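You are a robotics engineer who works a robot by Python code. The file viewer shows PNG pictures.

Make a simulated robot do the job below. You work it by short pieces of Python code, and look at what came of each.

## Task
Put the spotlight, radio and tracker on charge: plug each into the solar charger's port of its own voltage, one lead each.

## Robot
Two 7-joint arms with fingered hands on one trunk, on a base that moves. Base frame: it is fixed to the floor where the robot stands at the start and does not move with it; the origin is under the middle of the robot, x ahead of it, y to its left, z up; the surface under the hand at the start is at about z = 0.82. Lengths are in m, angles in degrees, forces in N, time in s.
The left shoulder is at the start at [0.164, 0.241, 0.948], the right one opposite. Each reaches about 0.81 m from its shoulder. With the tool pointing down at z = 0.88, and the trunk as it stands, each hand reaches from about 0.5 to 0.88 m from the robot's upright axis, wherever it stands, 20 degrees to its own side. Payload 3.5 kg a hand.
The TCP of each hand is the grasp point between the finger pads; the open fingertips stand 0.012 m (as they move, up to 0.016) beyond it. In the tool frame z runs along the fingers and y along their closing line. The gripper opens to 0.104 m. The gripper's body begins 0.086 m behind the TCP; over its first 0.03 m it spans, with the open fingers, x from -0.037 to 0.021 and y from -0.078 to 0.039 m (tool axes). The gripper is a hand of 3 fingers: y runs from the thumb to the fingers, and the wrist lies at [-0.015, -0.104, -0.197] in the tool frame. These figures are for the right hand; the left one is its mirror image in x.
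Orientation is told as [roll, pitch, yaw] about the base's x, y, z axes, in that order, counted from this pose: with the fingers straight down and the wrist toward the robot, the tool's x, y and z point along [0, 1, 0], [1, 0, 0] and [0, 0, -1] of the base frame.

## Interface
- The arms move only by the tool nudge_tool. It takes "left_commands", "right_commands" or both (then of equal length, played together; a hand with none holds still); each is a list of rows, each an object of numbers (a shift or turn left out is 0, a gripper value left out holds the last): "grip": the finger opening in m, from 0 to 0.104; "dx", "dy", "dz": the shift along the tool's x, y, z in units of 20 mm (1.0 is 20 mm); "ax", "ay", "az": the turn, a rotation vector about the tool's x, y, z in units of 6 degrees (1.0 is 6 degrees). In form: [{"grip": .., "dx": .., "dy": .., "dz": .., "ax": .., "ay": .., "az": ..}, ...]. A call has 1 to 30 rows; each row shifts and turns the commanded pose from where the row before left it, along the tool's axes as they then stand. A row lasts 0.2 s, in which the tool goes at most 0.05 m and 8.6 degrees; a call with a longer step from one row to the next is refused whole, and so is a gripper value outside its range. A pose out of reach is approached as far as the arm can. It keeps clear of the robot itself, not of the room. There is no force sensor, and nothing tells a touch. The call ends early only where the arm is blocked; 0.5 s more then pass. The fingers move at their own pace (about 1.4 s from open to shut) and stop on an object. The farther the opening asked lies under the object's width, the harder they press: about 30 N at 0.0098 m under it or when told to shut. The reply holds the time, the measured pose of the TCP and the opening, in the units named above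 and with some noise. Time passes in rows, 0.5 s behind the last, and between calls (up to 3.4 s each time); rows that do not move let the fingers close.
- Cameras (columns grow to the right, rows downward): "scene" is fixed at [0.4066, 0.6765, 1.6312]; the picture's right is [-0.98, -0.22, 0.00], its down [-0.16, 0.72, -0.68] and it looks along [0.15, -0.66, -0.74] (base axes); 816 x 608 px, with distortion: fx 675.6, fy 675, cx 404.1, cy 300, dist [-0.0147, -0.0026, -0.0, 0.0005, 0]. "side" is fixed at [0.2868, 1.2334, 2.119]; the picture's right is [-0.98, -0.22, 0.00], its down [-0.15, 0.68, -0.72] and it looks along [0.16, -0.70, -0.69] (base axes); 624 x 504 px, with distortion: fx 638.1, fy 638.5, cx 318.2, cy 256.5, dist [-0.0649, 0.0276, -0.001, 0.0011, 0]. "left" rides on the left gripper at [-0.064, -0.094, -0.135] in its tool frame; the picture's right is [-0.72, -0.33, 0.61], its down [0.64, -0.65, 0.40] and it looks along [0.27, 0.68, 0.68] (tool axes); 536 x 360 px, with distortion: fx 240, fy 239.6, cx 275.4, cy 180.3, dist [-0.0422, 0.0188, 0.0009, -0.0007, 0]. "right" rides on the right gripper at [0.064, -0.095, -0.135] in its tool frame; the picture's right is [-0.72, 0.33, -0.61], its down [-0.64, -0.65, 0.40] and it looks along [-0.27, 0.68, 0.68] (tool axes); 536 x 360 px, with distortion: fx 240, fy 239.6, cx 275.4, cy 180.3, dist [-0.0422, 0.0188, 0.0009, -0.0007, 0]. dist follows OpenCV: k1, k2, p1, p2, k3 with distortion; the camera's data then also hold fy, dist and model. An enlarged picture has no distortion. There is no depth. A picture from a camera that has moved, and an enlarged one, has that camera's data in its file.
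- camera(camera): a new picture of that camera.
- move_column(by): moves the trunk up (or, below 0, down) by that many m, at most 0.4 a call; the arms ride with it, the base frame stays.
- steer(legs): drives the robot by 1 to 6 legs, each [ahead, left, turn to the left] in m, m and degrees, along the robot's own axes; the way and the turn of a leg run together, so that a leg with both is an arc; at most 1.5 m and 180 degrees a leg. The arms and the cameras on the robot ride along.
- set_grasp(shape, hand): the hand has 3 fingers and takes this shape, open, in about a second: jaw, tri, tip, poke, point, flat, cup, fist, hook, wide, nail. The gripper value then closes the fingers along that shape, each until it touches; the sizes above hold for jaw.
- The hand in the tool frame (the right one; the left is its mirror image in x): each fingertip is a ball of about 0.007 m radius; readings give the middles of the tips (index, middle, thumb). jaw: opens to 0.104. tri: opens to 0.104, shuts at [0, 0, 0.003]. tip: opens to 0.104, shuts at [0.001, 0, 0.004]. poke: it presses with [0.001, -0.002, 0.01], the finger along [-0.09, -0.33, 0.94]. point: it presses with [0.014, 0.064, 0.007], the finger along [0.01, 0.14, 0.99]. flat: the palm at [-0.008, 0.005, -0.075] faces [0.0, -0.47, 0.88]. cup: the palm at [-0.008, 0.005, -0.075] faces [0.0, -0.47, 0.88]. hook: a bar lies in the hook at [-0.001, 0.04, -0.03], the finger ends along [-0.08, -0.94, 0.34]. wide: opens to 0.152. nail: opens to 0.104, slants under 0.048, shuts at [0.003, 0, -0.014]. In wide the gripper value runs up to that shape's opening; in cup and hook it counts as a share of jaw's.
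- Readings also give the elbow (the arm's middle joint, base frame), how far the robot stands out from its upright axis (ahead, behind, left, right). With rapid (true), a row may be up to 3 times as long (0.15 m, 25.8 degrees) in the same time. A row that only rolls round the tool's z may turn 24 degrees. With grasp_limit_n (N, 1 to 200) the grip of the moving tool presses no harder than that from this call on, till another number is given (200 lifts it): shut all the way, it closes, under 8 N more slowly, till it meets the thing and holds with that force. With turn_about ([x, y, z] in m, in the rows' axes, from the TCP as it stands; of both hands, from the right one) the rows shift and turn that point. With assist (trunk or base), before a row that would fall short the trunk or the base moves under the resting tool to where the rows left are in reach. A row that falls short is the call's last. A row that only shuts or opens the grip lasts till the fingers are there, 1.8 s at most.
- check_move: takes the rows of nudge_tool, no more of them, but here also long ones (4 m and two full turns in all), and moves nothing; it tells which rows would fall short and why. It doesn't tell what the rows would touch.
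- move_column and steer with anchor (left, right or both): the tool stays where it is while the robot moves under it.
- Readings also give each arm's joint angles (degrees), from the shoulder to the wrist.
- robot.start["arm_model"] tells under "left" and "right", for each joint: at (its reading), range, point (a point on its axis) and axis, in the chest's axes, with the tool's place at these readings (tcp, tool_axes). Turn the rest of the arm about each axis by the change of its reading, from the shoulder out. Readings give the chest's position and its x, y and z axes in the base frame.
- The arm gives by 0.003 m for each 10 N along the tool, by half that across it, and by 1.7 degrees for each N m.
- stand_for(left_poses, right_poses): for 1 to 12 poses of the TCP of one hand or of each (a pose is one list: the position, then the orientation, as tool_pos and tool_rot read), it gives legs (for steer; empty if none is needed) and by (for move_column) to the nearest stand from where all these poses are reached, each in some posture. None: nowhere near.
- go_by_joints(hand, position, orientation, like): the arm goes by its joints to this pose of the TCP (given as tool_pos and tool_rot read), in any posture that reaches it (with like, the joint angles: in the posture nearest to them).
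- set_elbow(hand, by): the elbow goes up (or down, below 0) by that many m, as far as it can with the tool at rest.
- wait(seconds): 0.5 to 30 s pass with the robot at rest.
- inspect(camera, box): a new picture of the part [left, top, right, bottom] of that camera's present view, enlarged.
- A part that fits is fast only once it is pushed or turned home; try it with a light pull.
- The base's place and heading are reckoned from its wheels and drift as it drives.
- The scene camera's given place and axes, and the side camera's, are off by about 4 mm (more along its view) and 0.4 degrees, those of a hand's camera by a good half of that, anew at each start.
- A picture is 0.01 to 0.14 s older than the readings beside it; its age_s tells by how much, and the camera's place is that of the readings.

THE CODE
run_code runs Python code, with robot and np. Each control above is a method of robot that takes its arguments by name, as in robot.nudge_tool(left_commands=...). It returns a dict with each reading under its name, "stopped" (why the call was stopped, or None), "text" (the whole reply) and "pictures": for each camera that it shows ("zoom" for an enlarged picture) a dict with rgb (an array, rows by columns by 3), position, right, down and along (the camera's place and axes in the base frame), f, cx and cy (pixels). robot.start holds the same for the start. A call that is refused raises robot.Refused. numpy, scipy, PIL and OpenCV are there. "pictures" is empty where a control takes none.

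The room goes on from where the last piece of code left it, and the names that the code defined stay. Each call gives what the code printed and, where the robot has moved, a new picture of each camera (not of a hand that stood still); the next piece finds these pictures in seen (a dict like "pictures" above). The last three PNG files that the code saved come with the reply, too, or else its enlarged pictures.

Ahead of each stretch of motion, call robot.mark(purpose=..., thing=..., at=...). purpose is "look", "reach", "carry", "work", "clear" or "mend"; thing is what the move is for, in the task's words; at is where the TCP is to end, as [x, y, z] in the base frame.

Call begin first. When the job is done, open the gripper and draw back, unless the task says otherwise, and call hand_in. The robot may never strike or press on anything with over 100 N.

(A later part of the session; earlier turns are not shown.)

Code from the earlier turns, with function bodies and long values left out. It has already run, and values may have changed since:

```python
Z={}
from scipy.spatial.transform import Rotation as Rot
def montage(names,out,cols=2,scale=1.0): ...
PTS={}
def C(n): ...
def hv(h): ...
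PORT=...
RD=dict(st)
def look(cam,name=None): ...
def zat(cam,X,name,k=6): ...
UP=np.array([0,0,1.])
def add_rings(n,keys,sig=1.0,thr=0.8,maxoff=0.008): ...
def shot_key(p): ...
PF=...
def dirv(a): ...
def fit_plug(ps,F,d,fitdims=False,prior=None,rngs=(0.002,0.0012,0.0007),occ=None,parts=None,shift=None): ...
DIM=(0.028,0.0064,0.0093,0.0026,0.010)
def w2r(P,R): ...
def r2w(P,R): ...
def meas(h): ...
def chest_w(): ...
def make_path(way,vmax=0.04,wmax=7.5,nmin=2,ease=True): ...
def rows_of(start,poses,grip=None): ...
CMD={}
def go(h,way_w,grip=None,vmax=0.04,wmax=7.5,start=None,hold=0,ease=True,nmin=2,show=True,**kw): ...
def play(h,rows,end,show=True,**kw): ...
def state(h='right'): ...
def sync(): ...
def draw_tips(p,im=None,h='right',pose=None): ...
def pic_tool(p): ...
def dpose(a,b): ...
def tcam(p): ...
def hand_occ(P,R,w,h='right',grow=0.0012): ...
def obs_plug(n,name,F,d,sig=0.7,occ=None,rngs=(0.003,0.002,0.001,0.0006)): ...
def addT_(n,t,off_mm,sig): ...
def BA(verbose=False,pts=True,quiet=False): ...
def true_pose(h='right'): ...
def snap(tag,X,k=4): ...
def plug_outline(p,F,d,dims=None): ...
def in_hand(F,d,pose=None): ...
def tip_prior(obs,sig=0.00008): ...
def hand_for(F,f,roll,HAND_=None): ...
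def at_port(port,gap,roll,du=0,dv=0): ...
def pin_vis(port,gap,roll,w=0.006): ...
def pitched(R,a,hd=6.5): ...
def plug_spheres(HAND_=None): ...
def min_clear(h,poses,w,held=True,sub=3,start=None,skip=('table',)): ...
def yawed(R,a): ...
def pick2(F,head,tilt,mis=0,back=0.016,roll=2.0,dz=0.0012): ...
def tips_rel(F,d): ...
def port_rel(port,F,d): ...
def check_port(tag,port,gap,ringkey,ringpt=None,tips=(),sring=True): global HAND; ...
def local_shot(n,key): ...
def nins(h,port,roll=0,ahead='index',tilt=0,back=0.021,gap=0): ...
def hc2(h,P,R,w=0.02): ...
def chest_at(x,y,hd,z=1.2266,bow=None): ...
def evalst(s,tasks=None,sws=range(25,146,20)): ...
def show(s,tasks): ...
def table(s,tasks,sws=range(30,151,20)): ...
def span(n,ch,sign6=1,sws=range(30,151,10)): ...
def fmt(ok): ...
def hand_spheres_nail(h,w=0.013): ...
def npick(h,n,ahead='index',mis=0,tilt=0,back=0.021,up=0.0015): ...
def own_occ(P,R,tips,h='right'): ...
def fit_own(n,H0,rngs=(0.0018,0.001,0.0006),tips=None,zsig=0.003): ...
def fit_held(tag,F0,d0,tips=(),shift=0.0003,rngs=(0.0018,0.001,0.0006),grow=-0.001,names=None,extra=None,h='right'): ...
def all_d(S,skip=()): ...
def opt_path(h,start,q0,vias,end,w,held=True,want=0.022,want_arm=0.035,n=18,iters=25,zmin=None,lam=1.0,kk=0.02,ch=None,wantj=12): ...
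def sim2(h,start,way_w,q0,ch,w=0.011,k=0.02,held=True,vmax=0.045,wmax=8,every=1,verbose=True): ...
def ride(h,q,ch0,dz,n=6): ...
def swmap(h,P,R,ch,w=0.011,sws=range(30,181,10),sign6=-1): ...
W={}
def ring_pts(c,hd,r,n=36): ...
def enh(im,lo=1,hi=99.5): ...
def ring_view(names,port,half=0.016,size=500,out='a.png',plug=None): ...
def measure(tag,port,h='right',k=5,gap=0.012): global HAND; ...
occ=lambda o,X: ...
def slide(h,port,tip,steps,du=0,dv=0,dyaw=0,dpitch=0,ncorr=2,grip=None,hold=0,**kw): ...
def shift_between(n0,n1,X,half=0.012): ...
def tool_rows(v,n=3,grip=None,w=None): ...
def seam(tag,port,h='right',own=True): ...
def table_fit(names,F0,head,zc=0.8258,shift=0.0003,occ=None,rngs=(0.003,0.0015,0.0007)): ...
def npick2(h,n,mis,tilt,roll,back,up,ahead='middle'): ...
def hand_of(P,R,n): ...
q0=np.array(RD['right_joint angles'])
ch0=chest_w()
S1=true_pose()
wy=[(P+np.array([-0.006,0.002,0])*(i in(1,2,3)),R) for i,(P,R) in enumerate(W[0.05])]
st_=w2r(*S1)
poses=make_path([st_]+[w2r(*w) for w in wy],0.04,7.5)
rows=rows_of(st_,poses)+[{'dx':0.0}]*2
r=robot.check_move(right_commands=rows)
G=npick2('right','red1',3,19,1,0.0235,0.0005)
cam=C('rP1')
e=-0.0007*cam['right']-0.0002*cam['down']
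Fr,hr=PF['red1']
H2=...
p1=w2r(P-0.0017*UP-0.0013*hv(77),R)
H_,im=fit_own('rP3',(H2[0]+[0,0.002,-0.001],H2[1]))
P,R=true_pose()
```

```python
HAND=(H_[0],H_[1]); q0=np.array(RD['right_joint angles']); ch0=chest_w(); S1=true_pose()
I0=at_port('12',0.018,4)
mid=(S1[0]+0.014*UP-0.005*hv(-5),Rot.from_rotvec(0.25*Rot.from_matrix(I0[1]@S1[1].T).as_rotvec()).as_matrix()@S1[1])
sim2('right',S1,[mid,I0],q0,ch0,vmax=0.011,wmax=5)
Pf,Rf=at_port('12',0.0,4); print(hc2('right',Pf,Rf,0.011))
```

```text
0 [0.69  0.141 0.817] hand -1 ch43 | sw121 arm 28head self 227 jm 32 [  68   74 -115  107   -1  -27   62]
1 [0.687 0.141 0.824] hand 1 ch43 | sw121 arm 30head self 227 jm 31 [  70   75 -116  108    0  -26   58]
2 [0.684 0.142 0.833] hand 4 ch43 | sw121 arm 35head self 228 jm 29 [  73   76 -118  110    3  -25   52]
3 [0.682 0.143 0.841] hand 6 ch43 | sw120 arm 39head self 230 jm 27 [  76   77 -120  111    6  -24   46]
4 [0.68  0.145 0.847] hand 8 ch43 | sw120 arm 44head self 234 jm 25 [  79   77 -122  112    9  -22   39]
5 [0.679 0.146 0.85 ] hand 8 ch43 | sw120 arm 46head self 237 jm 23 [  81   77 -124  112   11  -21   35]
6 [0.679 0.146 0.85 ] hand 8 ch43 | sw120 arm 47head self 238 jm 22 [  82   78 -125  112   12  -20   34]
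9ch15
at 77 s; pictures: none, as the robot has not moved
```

```python
mid=(S1[0]+0.012*UP-0.007*hv(-5),mid[1])
robot.mark(purpose="carry",thing="red lead's other plug to the charger's 12 V port",at=[float(x) for x in w2r(*I0)[0]])
go('right',[mid,I0],start=w2r(*S1),vmax=0.011,wmax=5,hold=1)
def own_first(tag,h='right'):
    global HAND
    H_,im=fit_own(h[0]+tag,HAND,rngs=(0.0025,0.0015,0.001,0.0006)); HAND=H_; return H_
def measure(tag,port,h='right',gap=0.014,ring=None,pinonly=False):
    global HAND
    c,hd=PORT[port]; Xp=c-gap*hv(hd)
    for k in('scene','side',h): look(k,k+tag)
    zat(h,Xp-0.008*hv(hd),h[0]+tag,4); zat('scene',Xp,'s'+tag,6); zat('side',Xp,'d'+tag,6)
    own_first(tag,h); P,R=true_pose(h); print('pic-cmd',dpose(w2r(P,R),CMD[h]) if h in CMD else None); port_rel(port,P+R@HAND[0],R@HAND[1])
    F,d,H_=fit_held(tag,P+R@HAND[0],R@HAND[1],h=h,shift=0.0005,rngs=(0.0015,0.001,0.0006)); port_rel(port,F,d); return F,d,H_
F,d,H2=measure('T1','12'); state()
ring_view(['rT1','sT1','dT1'],'12',half=0.02,plug=(F,d))
```

```text
rows 8 t 79.2 stopped None | err mm [-0.8 -2.9 -2.4] deg [-0.39 -0.1   0.17] | w 0.0081 tips [[0.0043, 0.0113, -0.0132], [-0.009, -0.0037, -0.054], [0.0022, -0.0129, -0.0153]]
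q [80.7, 77.7, -123.6, 112.3, 11.0, -20.9, 33.6] swivel 120 chest [0.1506, 0.1105, 1.2727] base [0.1274, 0.0889, 48.1]
F [-0.0166 -0.0021 -0.0052] sd [0.55 0.67 0.84] head 175.7 pitch 25.1 sd [0.5 0.5] n [48]  
own: F [-16.6  -2.1  -5.2] d [-0.9028  0.0673  0.4247] tilt 25.1 mis -3.9 along -21.7 off [0.3 2.8 0.2]
pic-cmd [-1.92 -3.27 -2.05 -0.36 -0.03  0.12]
tip: gap 13.0 left -3.1 up -1.6 | front: gap 22.2 left -4.0 up -1.3 | yaw 5.4 pitch -1.8
F [0.6899 0.1435 0.8596] sd [0.4  0.39 0.45] head 12.6 pitch -3.1 sd [0.2 0.2] n [46, 18, 26]  [-0.   0.1 -0.3 -0.   0.4 -0. ]
in hand: F [-16.1  -2.1  -5.1] d [-0.8929  0.0815  0.4428] tilt 26.4 mis -4.7
  tip along -20.7 off [ 1.9 15.1  1. ]
  tip along -21.7 off [-1.1 -9.  -0.6]
tip: gap 13.4 left -3.0 up -2.2 | front: gap 22.7 left -4.0 up -1.7 | yaw 6.1 pitch -3.1
clear hand (0.0232, 'tr', 34) arm (0.044, 'head', 14)
at 79 s; pictures: scene, right, side, fit.png, a.png
```

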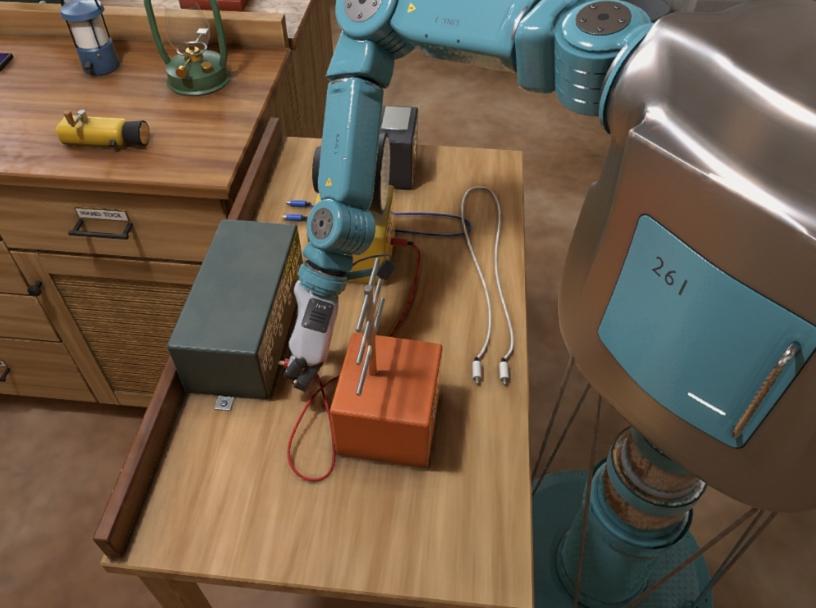

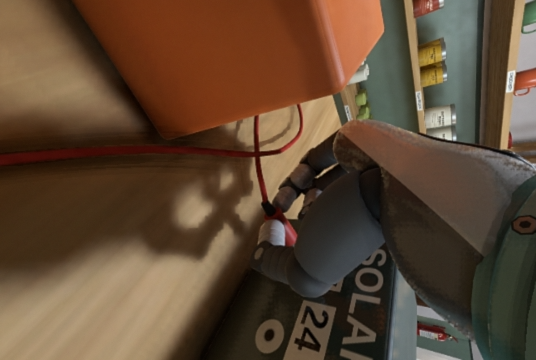

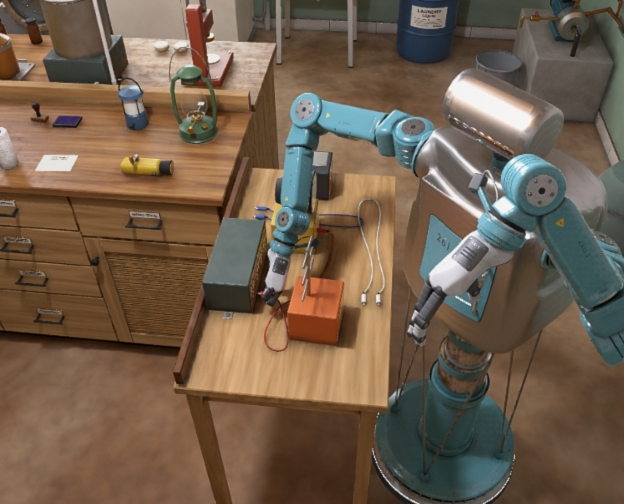

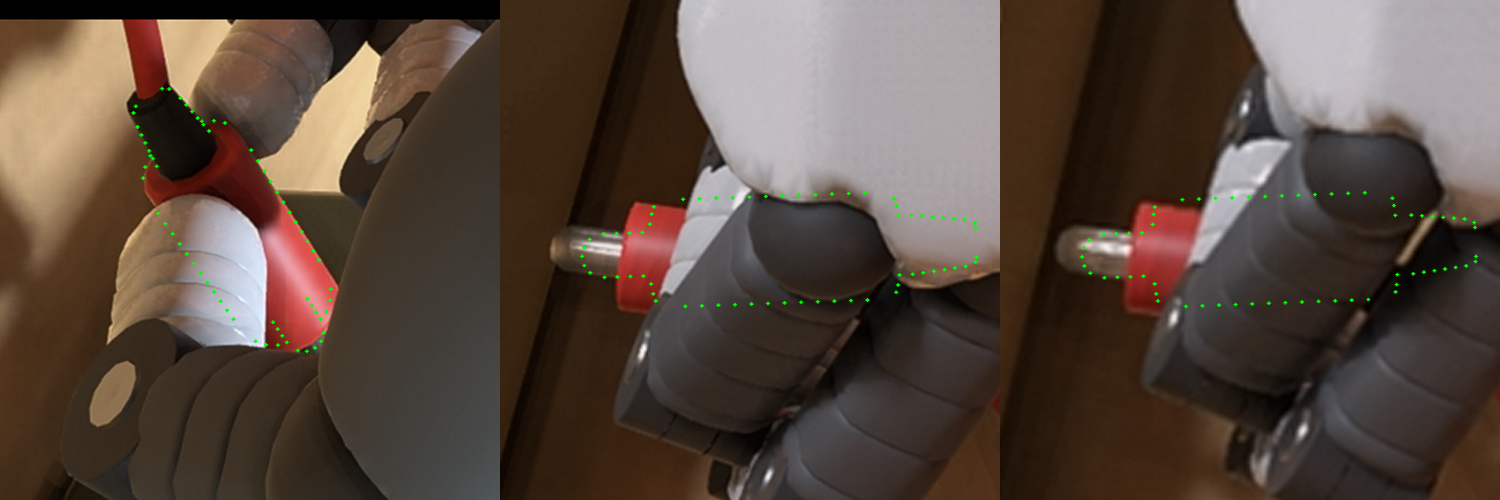

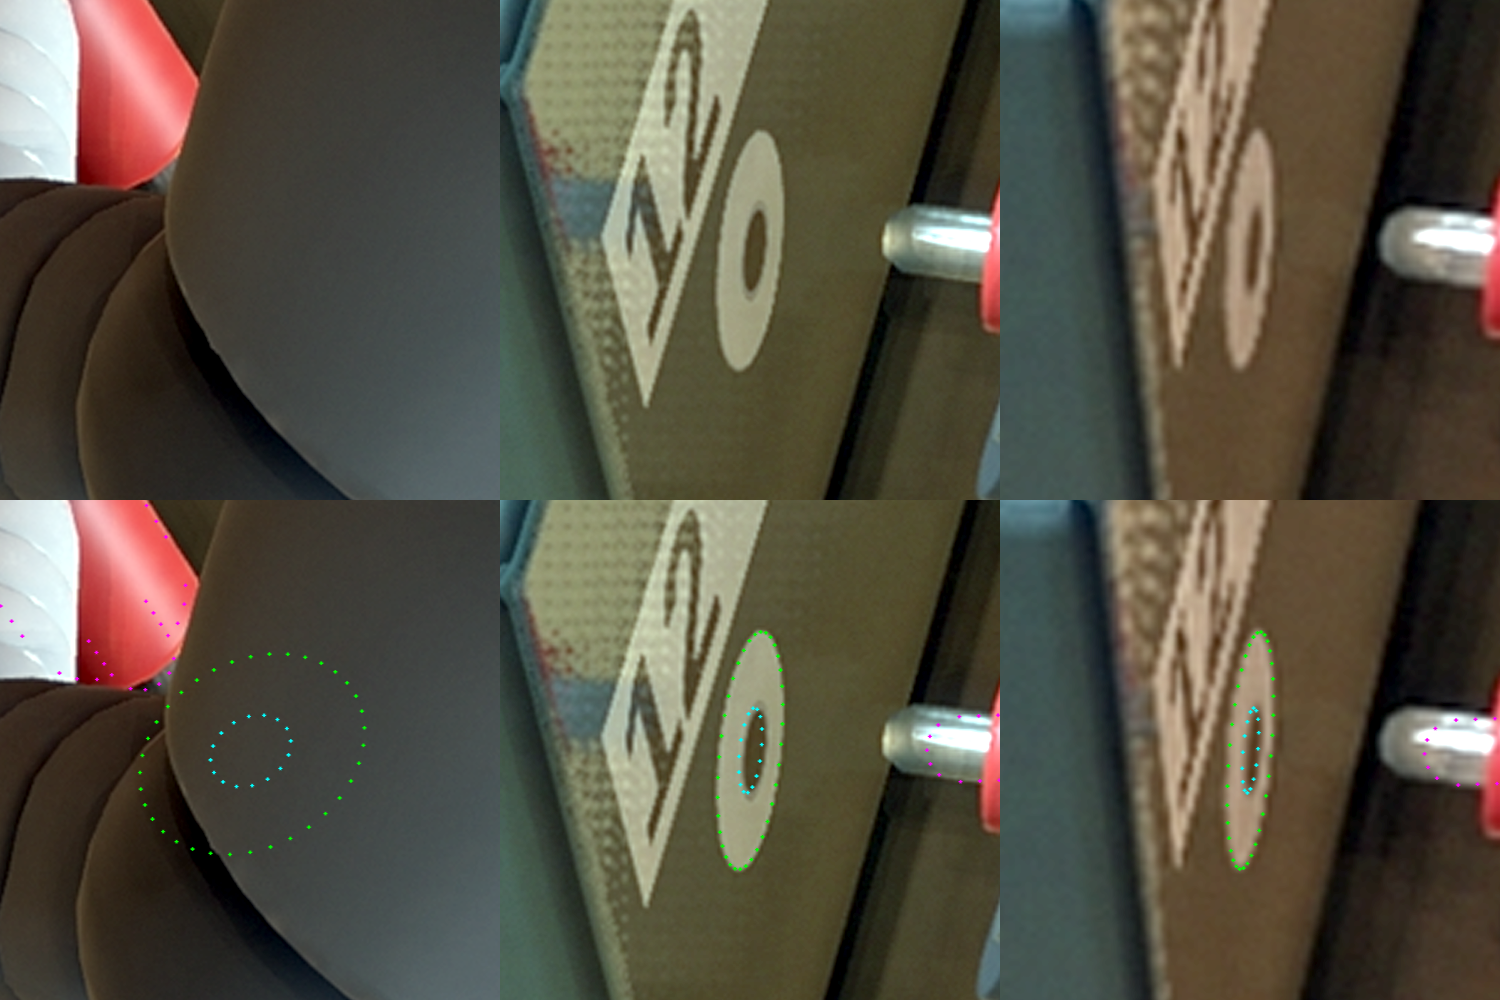

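```python
P,R=true_pose(); c,hd=PORT['12']
F0=F+0.0037*hv(6.5); d0=hv(5)
F1,d1,_,qs=fit_plug([C('sT1'),C('dT1')],F0,d0,occ=hand_occ(P,R,0.008,grow=0.001),shift=0.0002,rngs=(0.002,0.001,0.0006),prior=lambda F,d:np.r_[(F[2]-0.859)/0.002,d[2]/0.05])
F,d,H2=fit_held('T1',F1,d1,shift=0.0005,rngs=(0.002,0.0012,0.0006)); port_rel('12',F,d)
```

```text
F [0.6931 0.145  0.86  ] sd [0.53 1.11 1.42] head 6.2 pitch 4.7 sd [0.6 0.7] n [20, 23]  [-0. -0.  0.  0.]
F [0.6931 0.1447 0.8595] sd [0.37 0.47 0.55] head 6.9 pitch 3.8 sd [0.2 0.2] n [44, 26, 28]  [0.3 0.4 0.1 0.2 0.1 0.2]
in hand: F [-19.1  -1.4  -3.7] d [-0.9397 -0.0262  0.3409] tilt 19.9 mis 1.5
  tip along -25.6 off [-0.6 12.  -0.8]
  tip along -23.7 off [ -1.  -12.1  -3.6]
tip: gap 10.1 left -3.1 up -1.2 | front: gap 19.4 left -3.2 up -1.8 | yaw 0.4 pitch 3.8
at 79 s; pictures: fit.png
```

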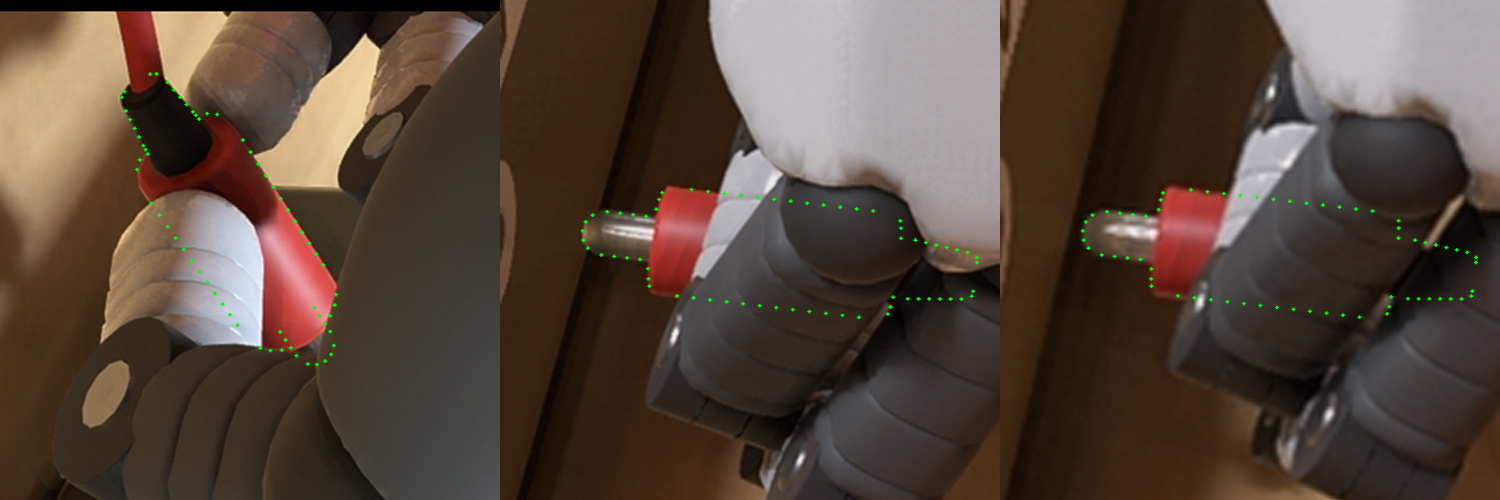

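```python
HAND=H2; tip=F+d*DIM[2]
robot.mark(purpose="work",thing="push the red lead's plug into the charger's 12 V port",at=[float(v) for v in w2r(P+0.0194*hv(6.5),R)[0]])
slide('right','12',tip,[0.002,0.005,0.0075],du=0.0031,dv=0.0014,dpitch=-3.8,dyaw=-0.3,ncorr=2)
def measure(tag,port,h='right',gap=0.012,fixed=True):
    global HAND
    c,hd=PORT[port]; Xp=c-gap*hv(hd)
    for k in('scene','side',h): look(k,k+tag)
    zat(h,Xp-0.008*hv(hd),h[0]+tag,4); zat('scene',Xp,'s'+tag,6); zat('side',Xp,'d'+tag,6)
    P,R=true_pose(h); print('pic-cmd',dpose(w2r(P,R),CMD[h]) if h in CMD else None)
    F,d,H_=fit_held(tag,P+R@HAND[0],R@HAND[1],h=h,shift=0.0005,rngs=(0.0025,0.0015,0.001,0.0006)); port_rel(port,F,d); return F,d,H_
F,d,H2=measure('T2','12'); state()
ring_view(['rT2','sT2','dT2'],'12',half=0.016,plug=(F,d))
```

```text
rows 3 t 80.2 stopped None | err mm [ 0.6  0.7 -0.4] deg [ 0.18 -0.26  0.28] | w 0.0081 tips [[0.0043, 0.0113, -0.0132], [-0.009, -0.0037, -0.054], [0.0022, -0.0129, -0.0153]]
q [88.0, 76.2, -129.8, 109.0, 24.3, -16.2, 25.0] swivel 122 chest [0.1506, 0.1105, 1.2727] base [0.1274, 0.0889, 48.1]
pic-cmd [ 0.69  0.78  0.28  0.01 -0.15  0.2 ]
F [0.7004 0.1498 0.862 ] sd [0.33 0.38 0.45] head 7.5 pitch 0.9 sd [0.2 0.2] n [42, 21, 24]  [-0.  -0.  -0.1  0.1 -0.   0. ]
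in hand: F [-18.8  -1.1  -4. ] d [-0.9448 -0.0151  0.3274] tilt 19.1 mis 0.9
  tip along -25.1 off [-0.6 12.  -1. ]
  tip along -23.4 off [ -1.1 -12.2  -3.7]
tip: gap 2.2 left 1.2 up 0.8 | front: gap 11.5 left 1.0 up 0.7 | yaw 1.0 pitch 0.9
clear hand (0.0193, 'ch', 15) arm (0.0551, 'head', 14)
at 80 s; pictures: scene, right, side, fit.png, a.png
```

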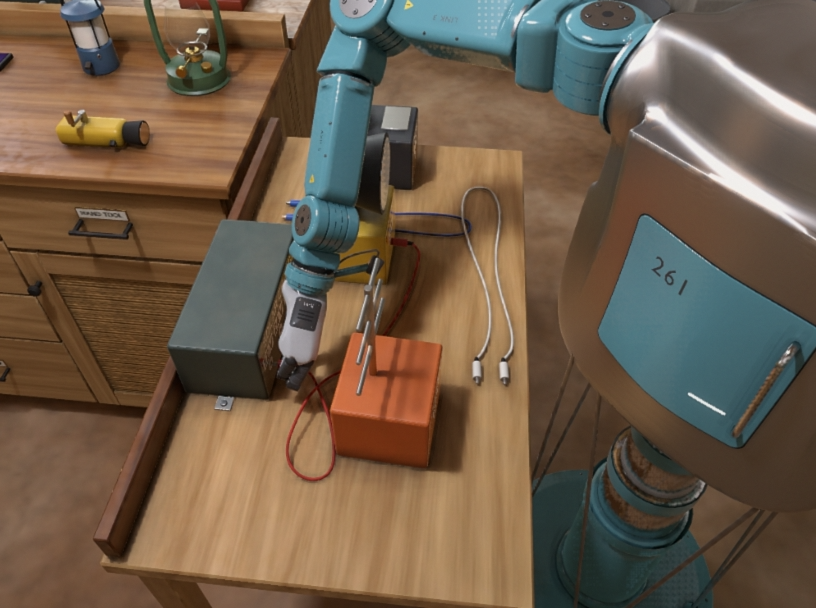

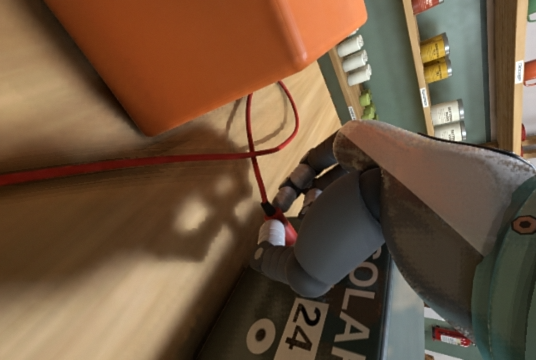

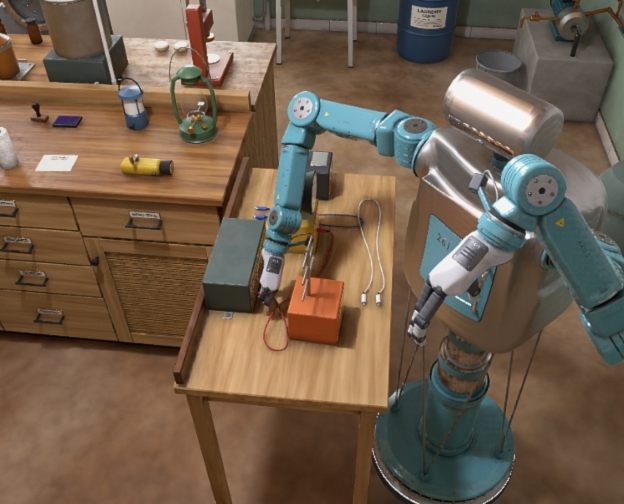

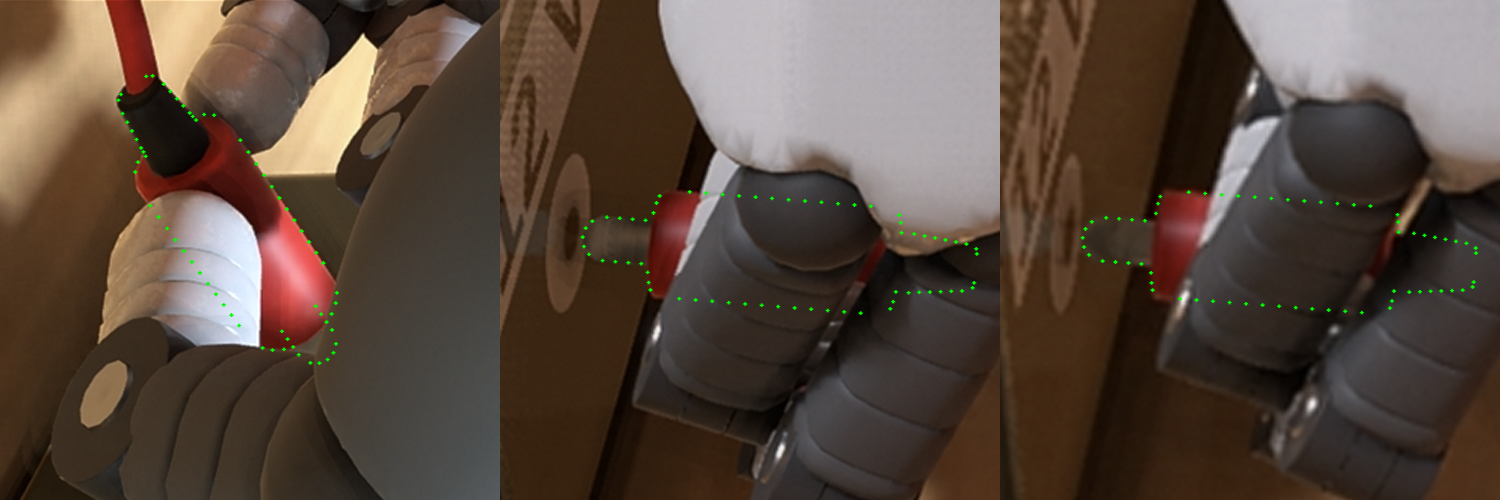

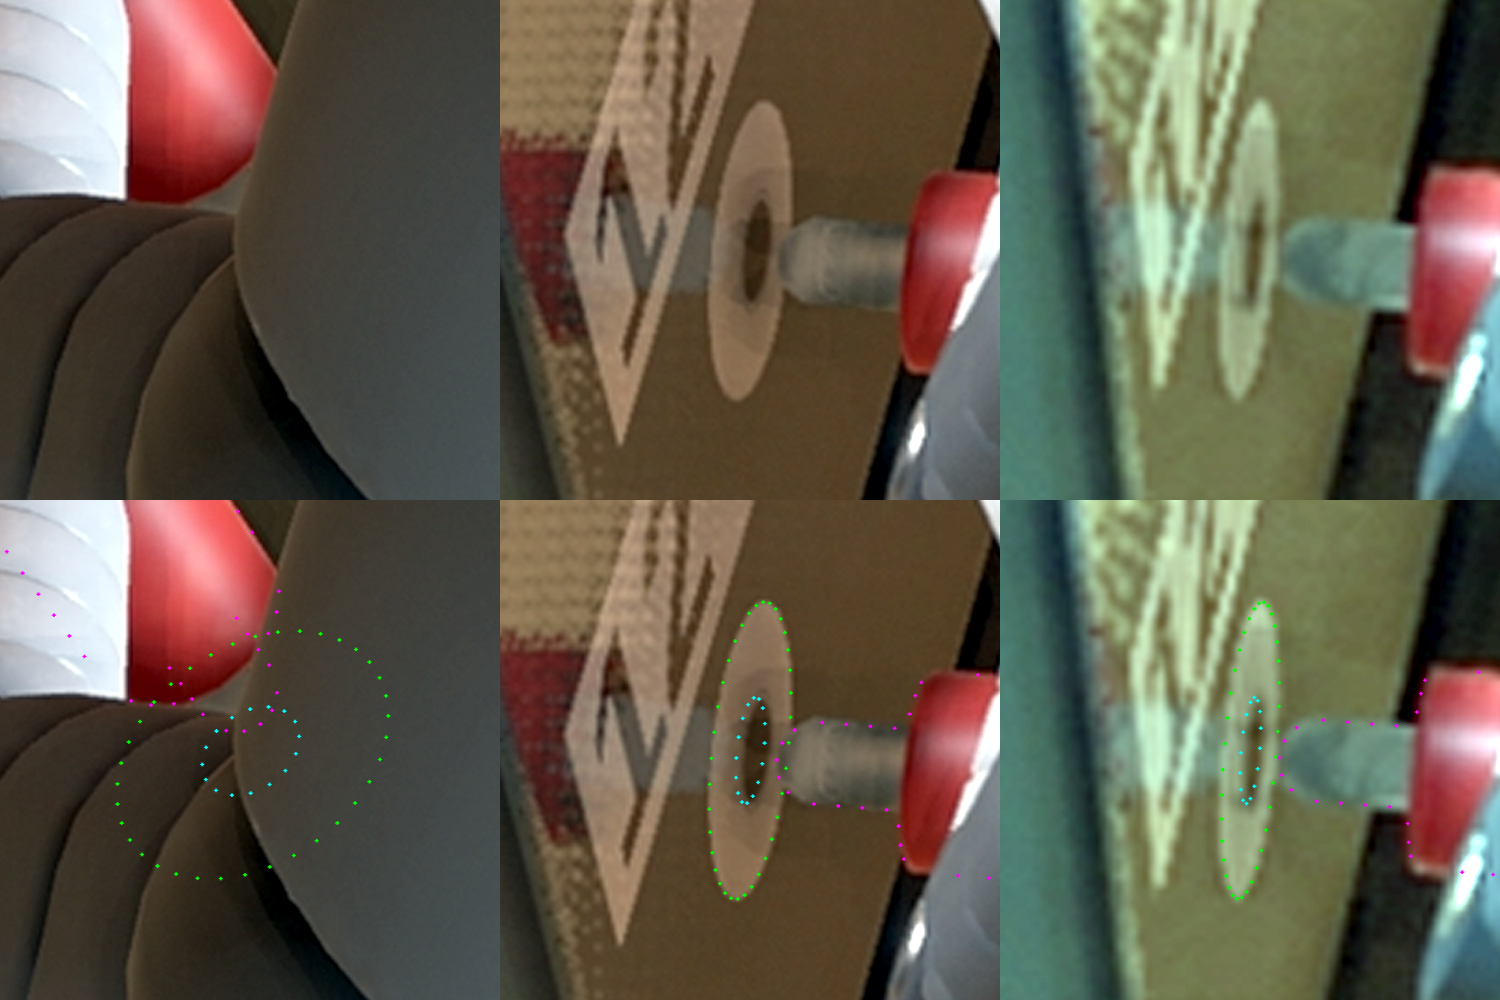

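```python
def refine(tag,port,key,h='right',k=3):
    n=h[0]+tag+'a'; zat(h,PTS[key]+[0,0,0.006],n,k); print(shot_key(Z[n])==shot_key(Z[h[0]+tag]))
    add_rings(n,[key],0.7,maxoff=0.004); local_shot(n,key)
    P,R=true_pose(h); F,d,H_=fit_held(tag,P+R@HAND[0],R@HAND[1],h=h,shift=0.0003,rngs=(0.0015,0.001,0.0006)); port_rel(port,F,d); return F,d,H_
HAND=H2
F,d,H2=refine('T2','12','p24')
```

```text
True
rT2a p24 [250.6 281.3] 0.95 (np.float64(-0.7), np.float64(1.18))
shot shift [-0.36 -0.85 -0.83]
F [0.7007 0.1492 0.861 ] sd [0.22 0.26 0.3 ] head 6.8 pitch 1.9 sd [0.3 0.3] n [44, 22, 25]  [0.1 0.2 0.1 0.1 0.  0.2]
in hand: F [-19.4  -0.9  -3.6] d [-0.9494 -0.0277  0.3128] tilt 18.2 mis 1.6
  tip along -25.8 off [-0.8 11.5 -1.5]
  tip along -23.8 off [ -1.  -12.6  -4.2]
tip: gap 2.0 left 0.4 up 0.0 | front: gap 11.3 left 0.4 up -0.3 | yaw 0.3 pitch 1.9
at 80 s; pictures: fit.png
```

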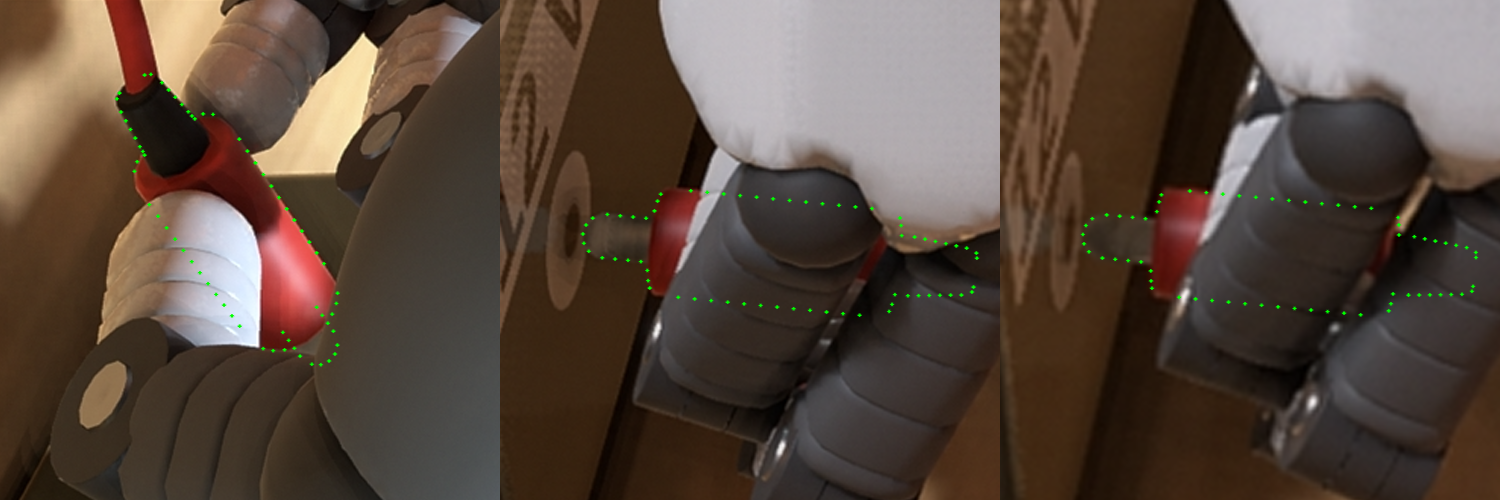

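```python
HAND=H2; tip=F+d*DIM[2]; c,hd=PORT['12']; f=hv(hd)
slide('right','12',tip,[0.0012,0.0032],du=-0.0004,dv=0.0,dpitch=-1.5,ncorr=1)
R=r2w(*CMD['right'])[1]; P=r2w(*CMD['right'])[0]
poses=[w2r(P+s*f,R) for s in(0.0003,0.003,0.0065,0.010,0.013)]
play('right',rows_of(w2r(P,R),poses),poses[-1],grasp_limit_n=22)
F,d=seam('T3','12'); state()
ring_view(['rT3','sT3','dT3'],'12',half=0.02)
```

```text
rows 2 t 80.9 stopped None | err mm [ 0.7 -0.4 -2.5] deg [ 0.11 -0.01 -0.03] | w 0.0081 tips [[0.0035, 0.0097, -0.0124], [-0.009, -0.0037, -0.054], [0.0022, -0.0129, -0.0153]]
q [87.7, 76.2, -128.9, 107.6, 33.4, -14.9, 16.9] swivel 121 chest [0.1506, 0.1112, 1.2746] base [0.1274, 0.0889, 48.1]
rows 5 t 82.2 stopped None | err mm [-3.7  0.1  0. ] deg [0.08 0.19 0.05] | w 0.0072 tips [[0.0049, 0.0096, -0.0143], [-0.0095, -0.0021, -0.0581], [0.0052, -0.0126, -0.0145]]
q [85.4, 75.3, -126.3, 104.5, 41.0, -13.3, 9.7] swivel 121 chest [0.149, 0.1103, 1.2778] base [0.1273, 0.0889, 48.1]
F [0.7087 0.1497 0.8624] sd [0.84 0.69 0.78] head 5.5 pitch 0.6 sd [0.2 0.2] n [40, 10, 20]  [ 0.5  0.2  2.7 -0.2  1.3 -0.7]
in hand: F [-16.1  -2.4  -7.1] d [-0.9518 -0.0521  0.3023] tilt 17.6 mis 3.0
  tip along -22.7 off [-0.7 10.8 -0.3]
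  tip along -21.9 off [  0.4 -11.4  -0.7]
tip: gap -6.0 left -0.2 up 1.2 | front: gap 3.3 left -0.0 up 1.1 | yaw -1.0 pitch 0.6
clear hand (0.007, 'ch', 15) arm (0.0611, 'head', 14)
at 82 s; pictures: scene, right, side, fit.png, a.png
```

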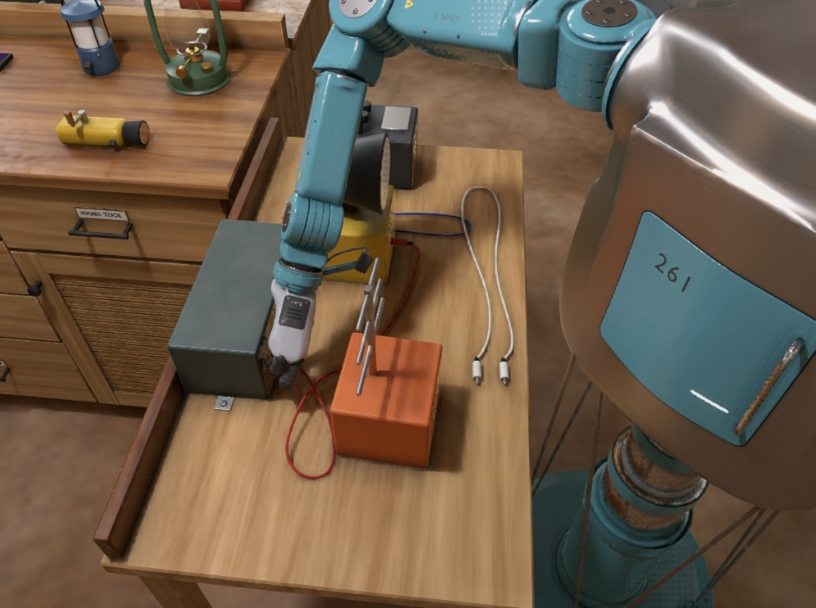

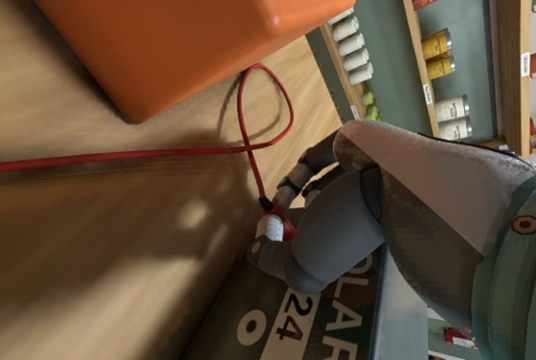

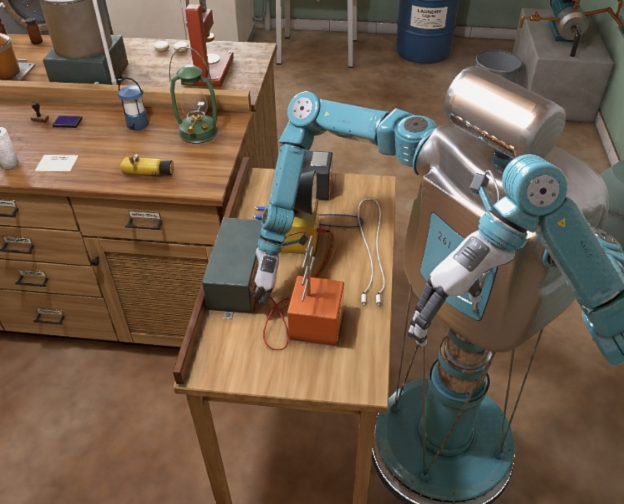

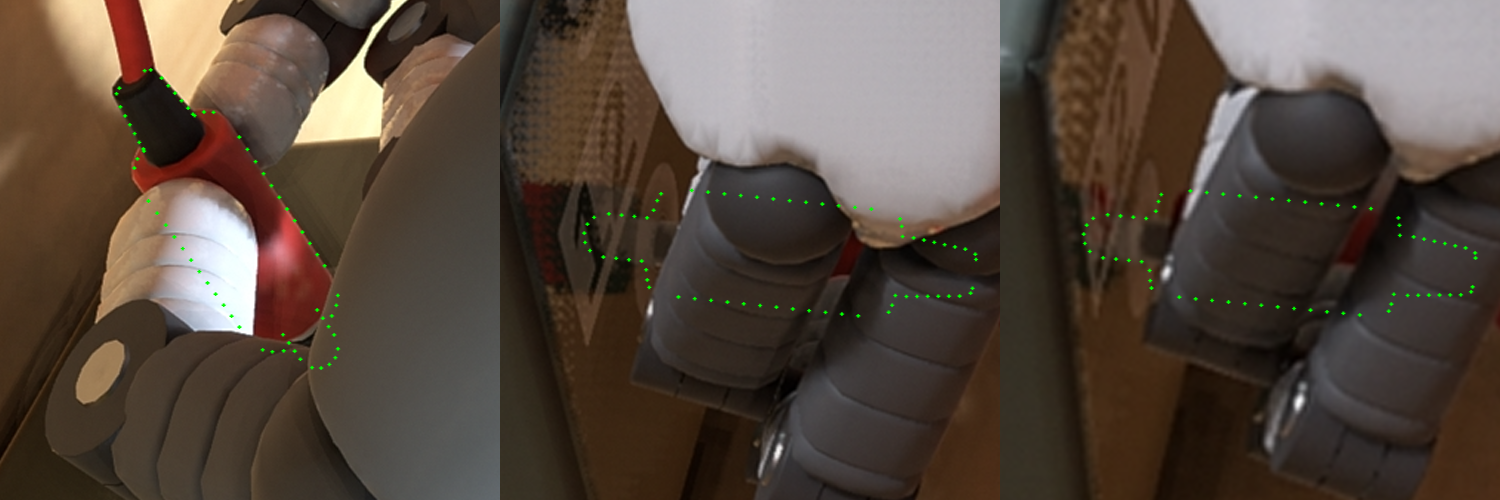

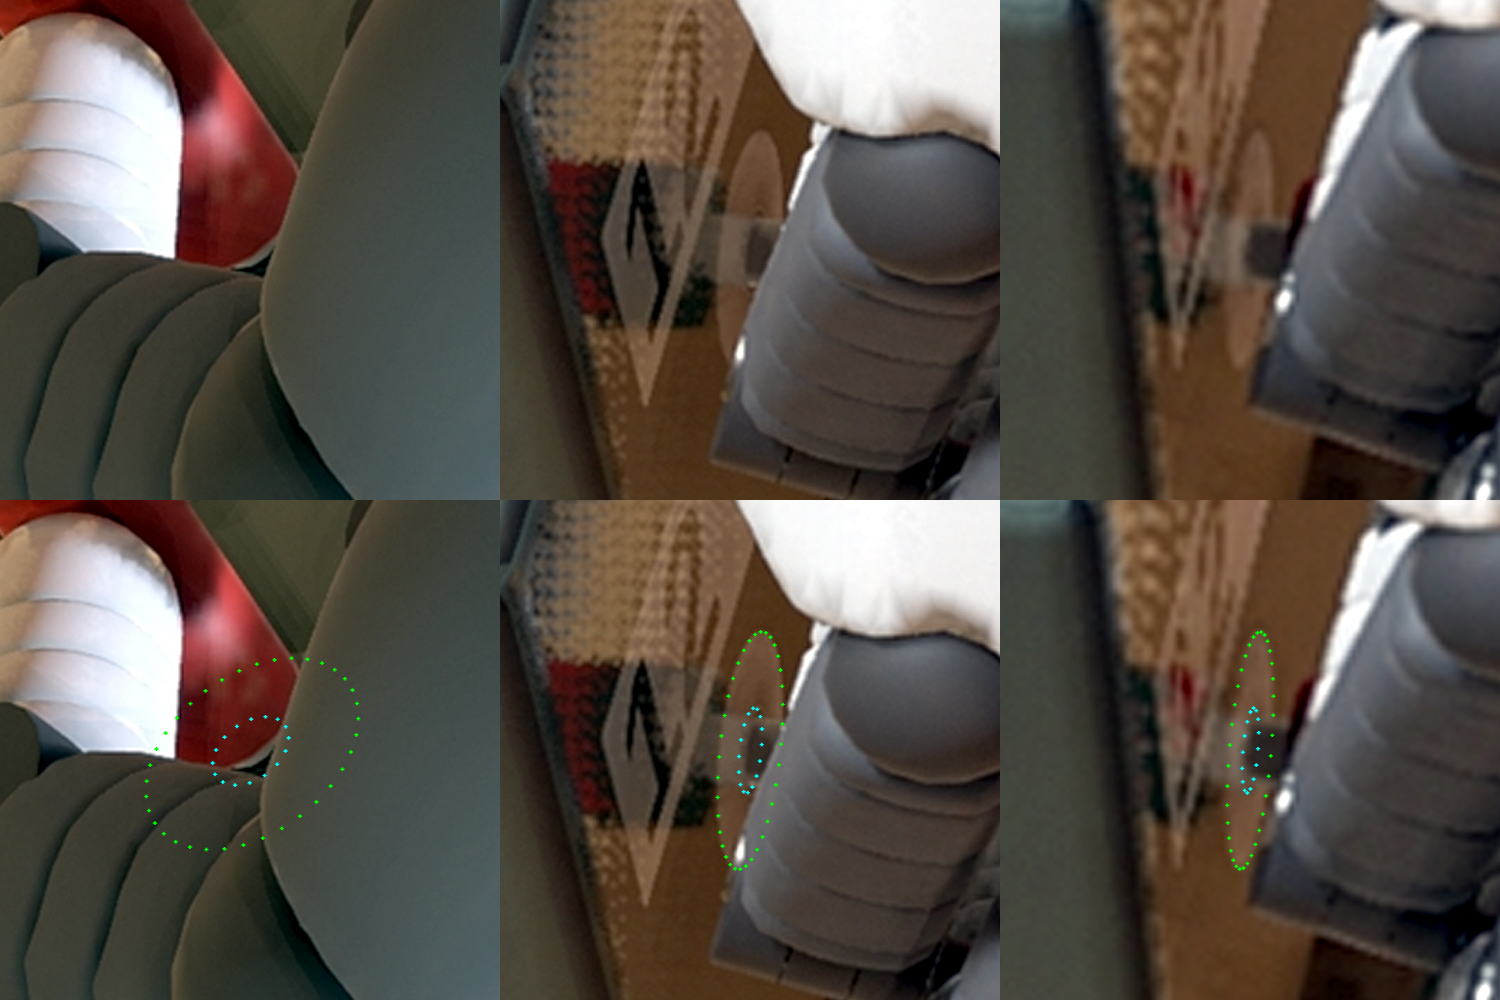

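```python
P,R=r2w(*CMD['right'])
poses=[w2r(P+s*f,R) for s in(0.003,0.0062)]
play('right',rows_of(w2r(P,R),poses),poses[-1],grasp_limit_n=30)
HAND=(np.array([-0.0150,-0.002,-0.007]),np.array([-0.952,-0.04,0.302]))
for k in('scene','side','right'): look(k,k+'T4')
zat('right',c-0.016*f,'rT4',4); zat('scene',c-0.01*f,'sT4',6); zat('side',c-0.01*f,'dT4',6); state()
H_,im=fit_own('rT4',HAND,rngs=(0.0025,0.0015,0.001,0.0006)); P,R=true_pose(); port_rel('12',P+R@H_[0],R@H_[1])
ring_view(['rT4','sT4','dT4'],'12',half=0.02); montage([im],'b.png',cols=1)
```

```text
rows 2 t 83.2 stopped None | err mm [-6.   0.1 -0.4] deg [0.05 0.38 0.24] | w 0.0065 tips [[0.0041, 0.0094, -0.0138], [-0.0095, -0.0021, -0.0581], [0.0056, -0.0111, -0.0153]]
q [84.8, 75.1, -125.0, 103.5, 46.0, -13.1, 4.6] swivel 121 chest [0.1479, 0.109, 1.277] base [0.1273, 0.0888, 48.1]
clear hand (0.0036, 'ch', 15) arm (0.0616, 'head', 14)
F [-0.0138  0.0001 -0.0048] sd [0.45 0.57 0.68] head 177.3 pitch 24.0 sd [0.5 0.6] n [44]  
own: F [-13.8   0.1  -4.8] d [-0.9124  0.0435  0.407 ] tilt 24.0 mis -2.5 along -21.1 off [-0.5  0.  -1.2]
tip: gap -9.5 left 2.1 up -2.2 | front: gap -0.3 left 1.4 up -1.2 | yaw 4.1 pitch -6.1
at 83 s; pictures: scene, right, side, a.png, b.png
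```

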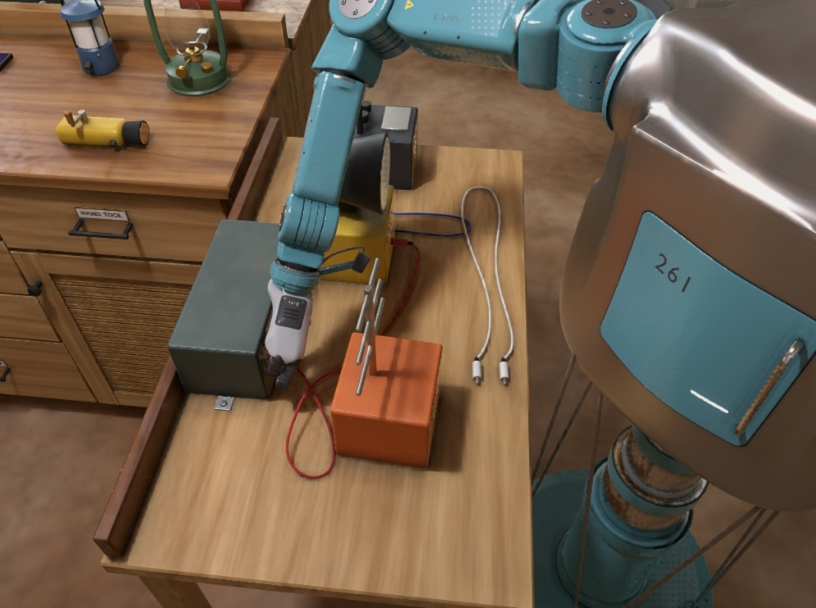

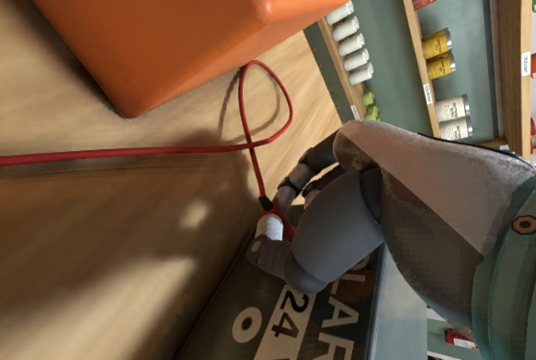

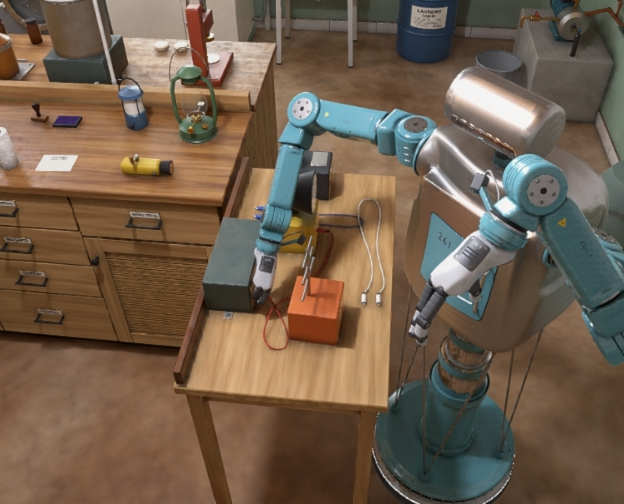

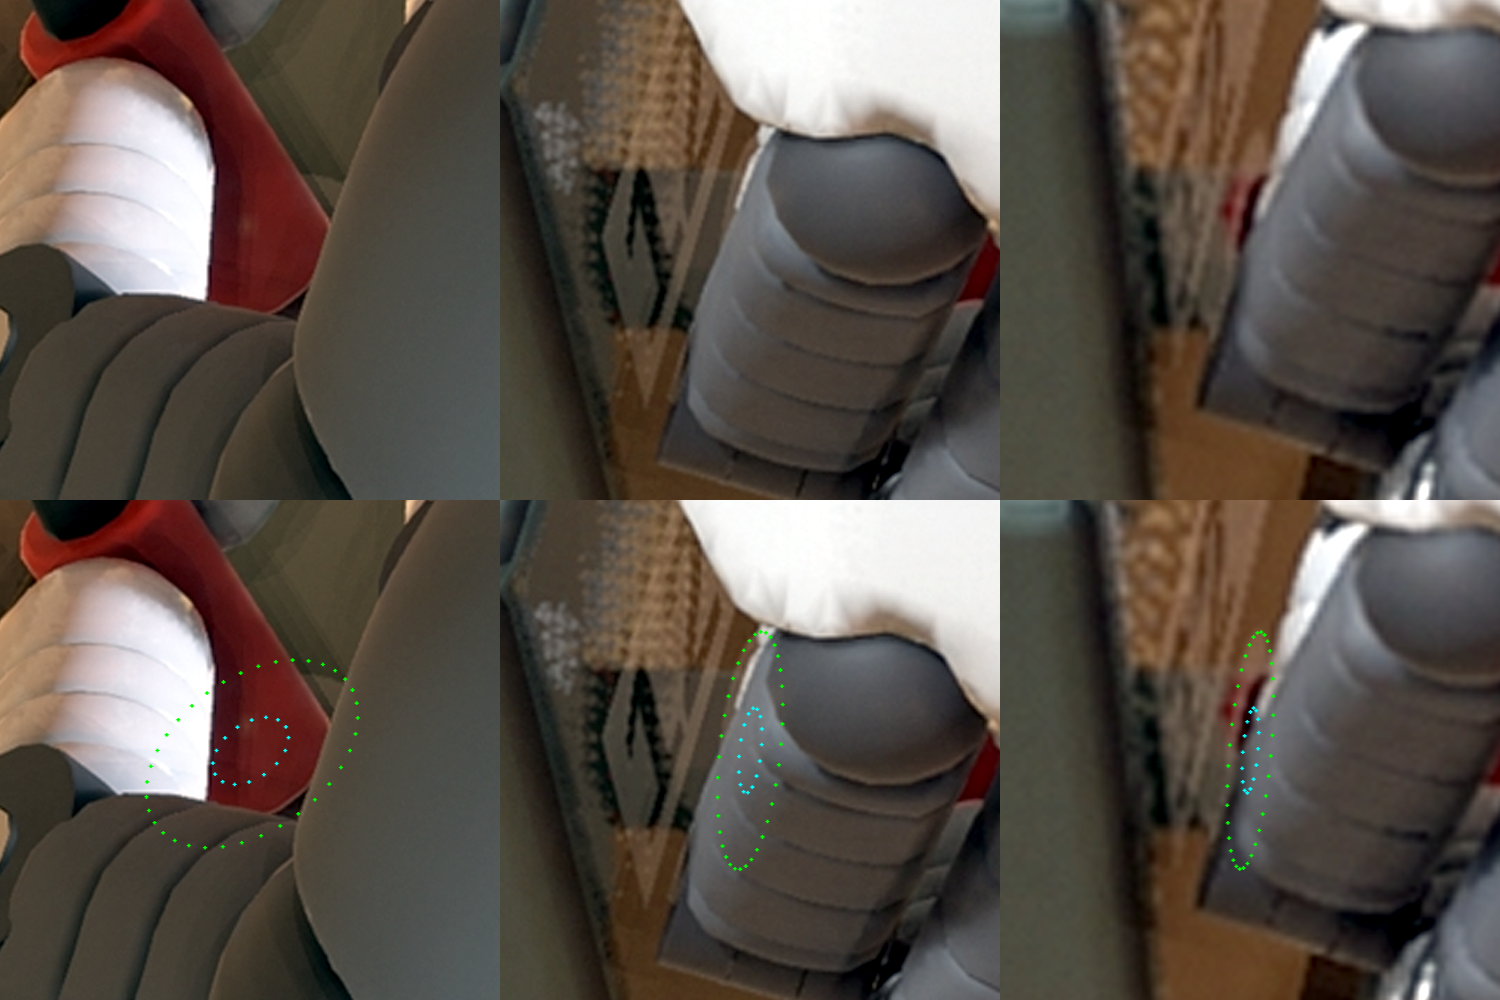

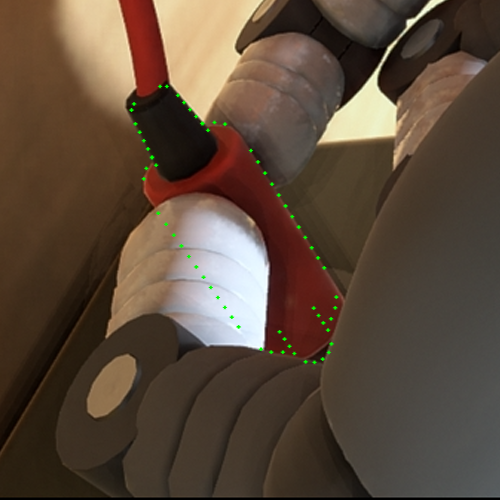

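```python
P,R=r2w(*CMD['right'])
poses=[w2r(P-s*f,R) for s in(0.003,0.007,0.010,0.012)]
robot.mark(purpose="work",thing="light pull on the red lead's plug in the 12 V port",at=[float(x) for x in poses[-1][0]])
play('right',rows_of(w2r(P,R),poses),poses[-1],grasp_limit_n=3)
F,d=seam('T5','12'); state()
ring_view(['sT5','dT5'],'12',half=0.016)
```

```text
rows 4 t 84.5 stopped None | err mm [ 1.9 -0.5 -1. ] deg [ 0.09  0.09 -0.14] | w 0.0078 tips [[0.0041, 0.0094, -0.0138], [-0.0086, -0.003, -0.056], [0.0024, -0.0127, -0.015]]
q [82.2, 76.1, -122.1, 105.2, 41.9, -14.7, 7.9] swivel 120 chest [0.15, 0.1094, 1.2774] base [0.1275, 0.0889, 48.1]
F [0.7117 0.1508 0.8612] sd [0.48 0.58 0.64] head 7.7 pitch -0.0 sd [0.2 0.2] n [41, 7, 18]  [ 0.1  0.3  0.1  0.7 -0.2  0.1]
in hand: F [-18.5  -1.1  -4.1] d [-0.9491 -0.0079  0.315 ] tilt 18.4 mis 0.5
  tip along -24.5 off [-0.7 10.3 -2. ]
  tip along -23.1 off [ -1.1 -11.8  -3.6]
tip: gap -9.1 left 1.0 up -0.1 | front: gap 0.2 left 0.8 up -0.1 | yaw 1.2 pitch -0.0
clear hand (0.0076, 'ch', 15) arm (0.0588, 'head', 14)
at 85 s; pictures: scene, right, side, fit.png, a.png
```

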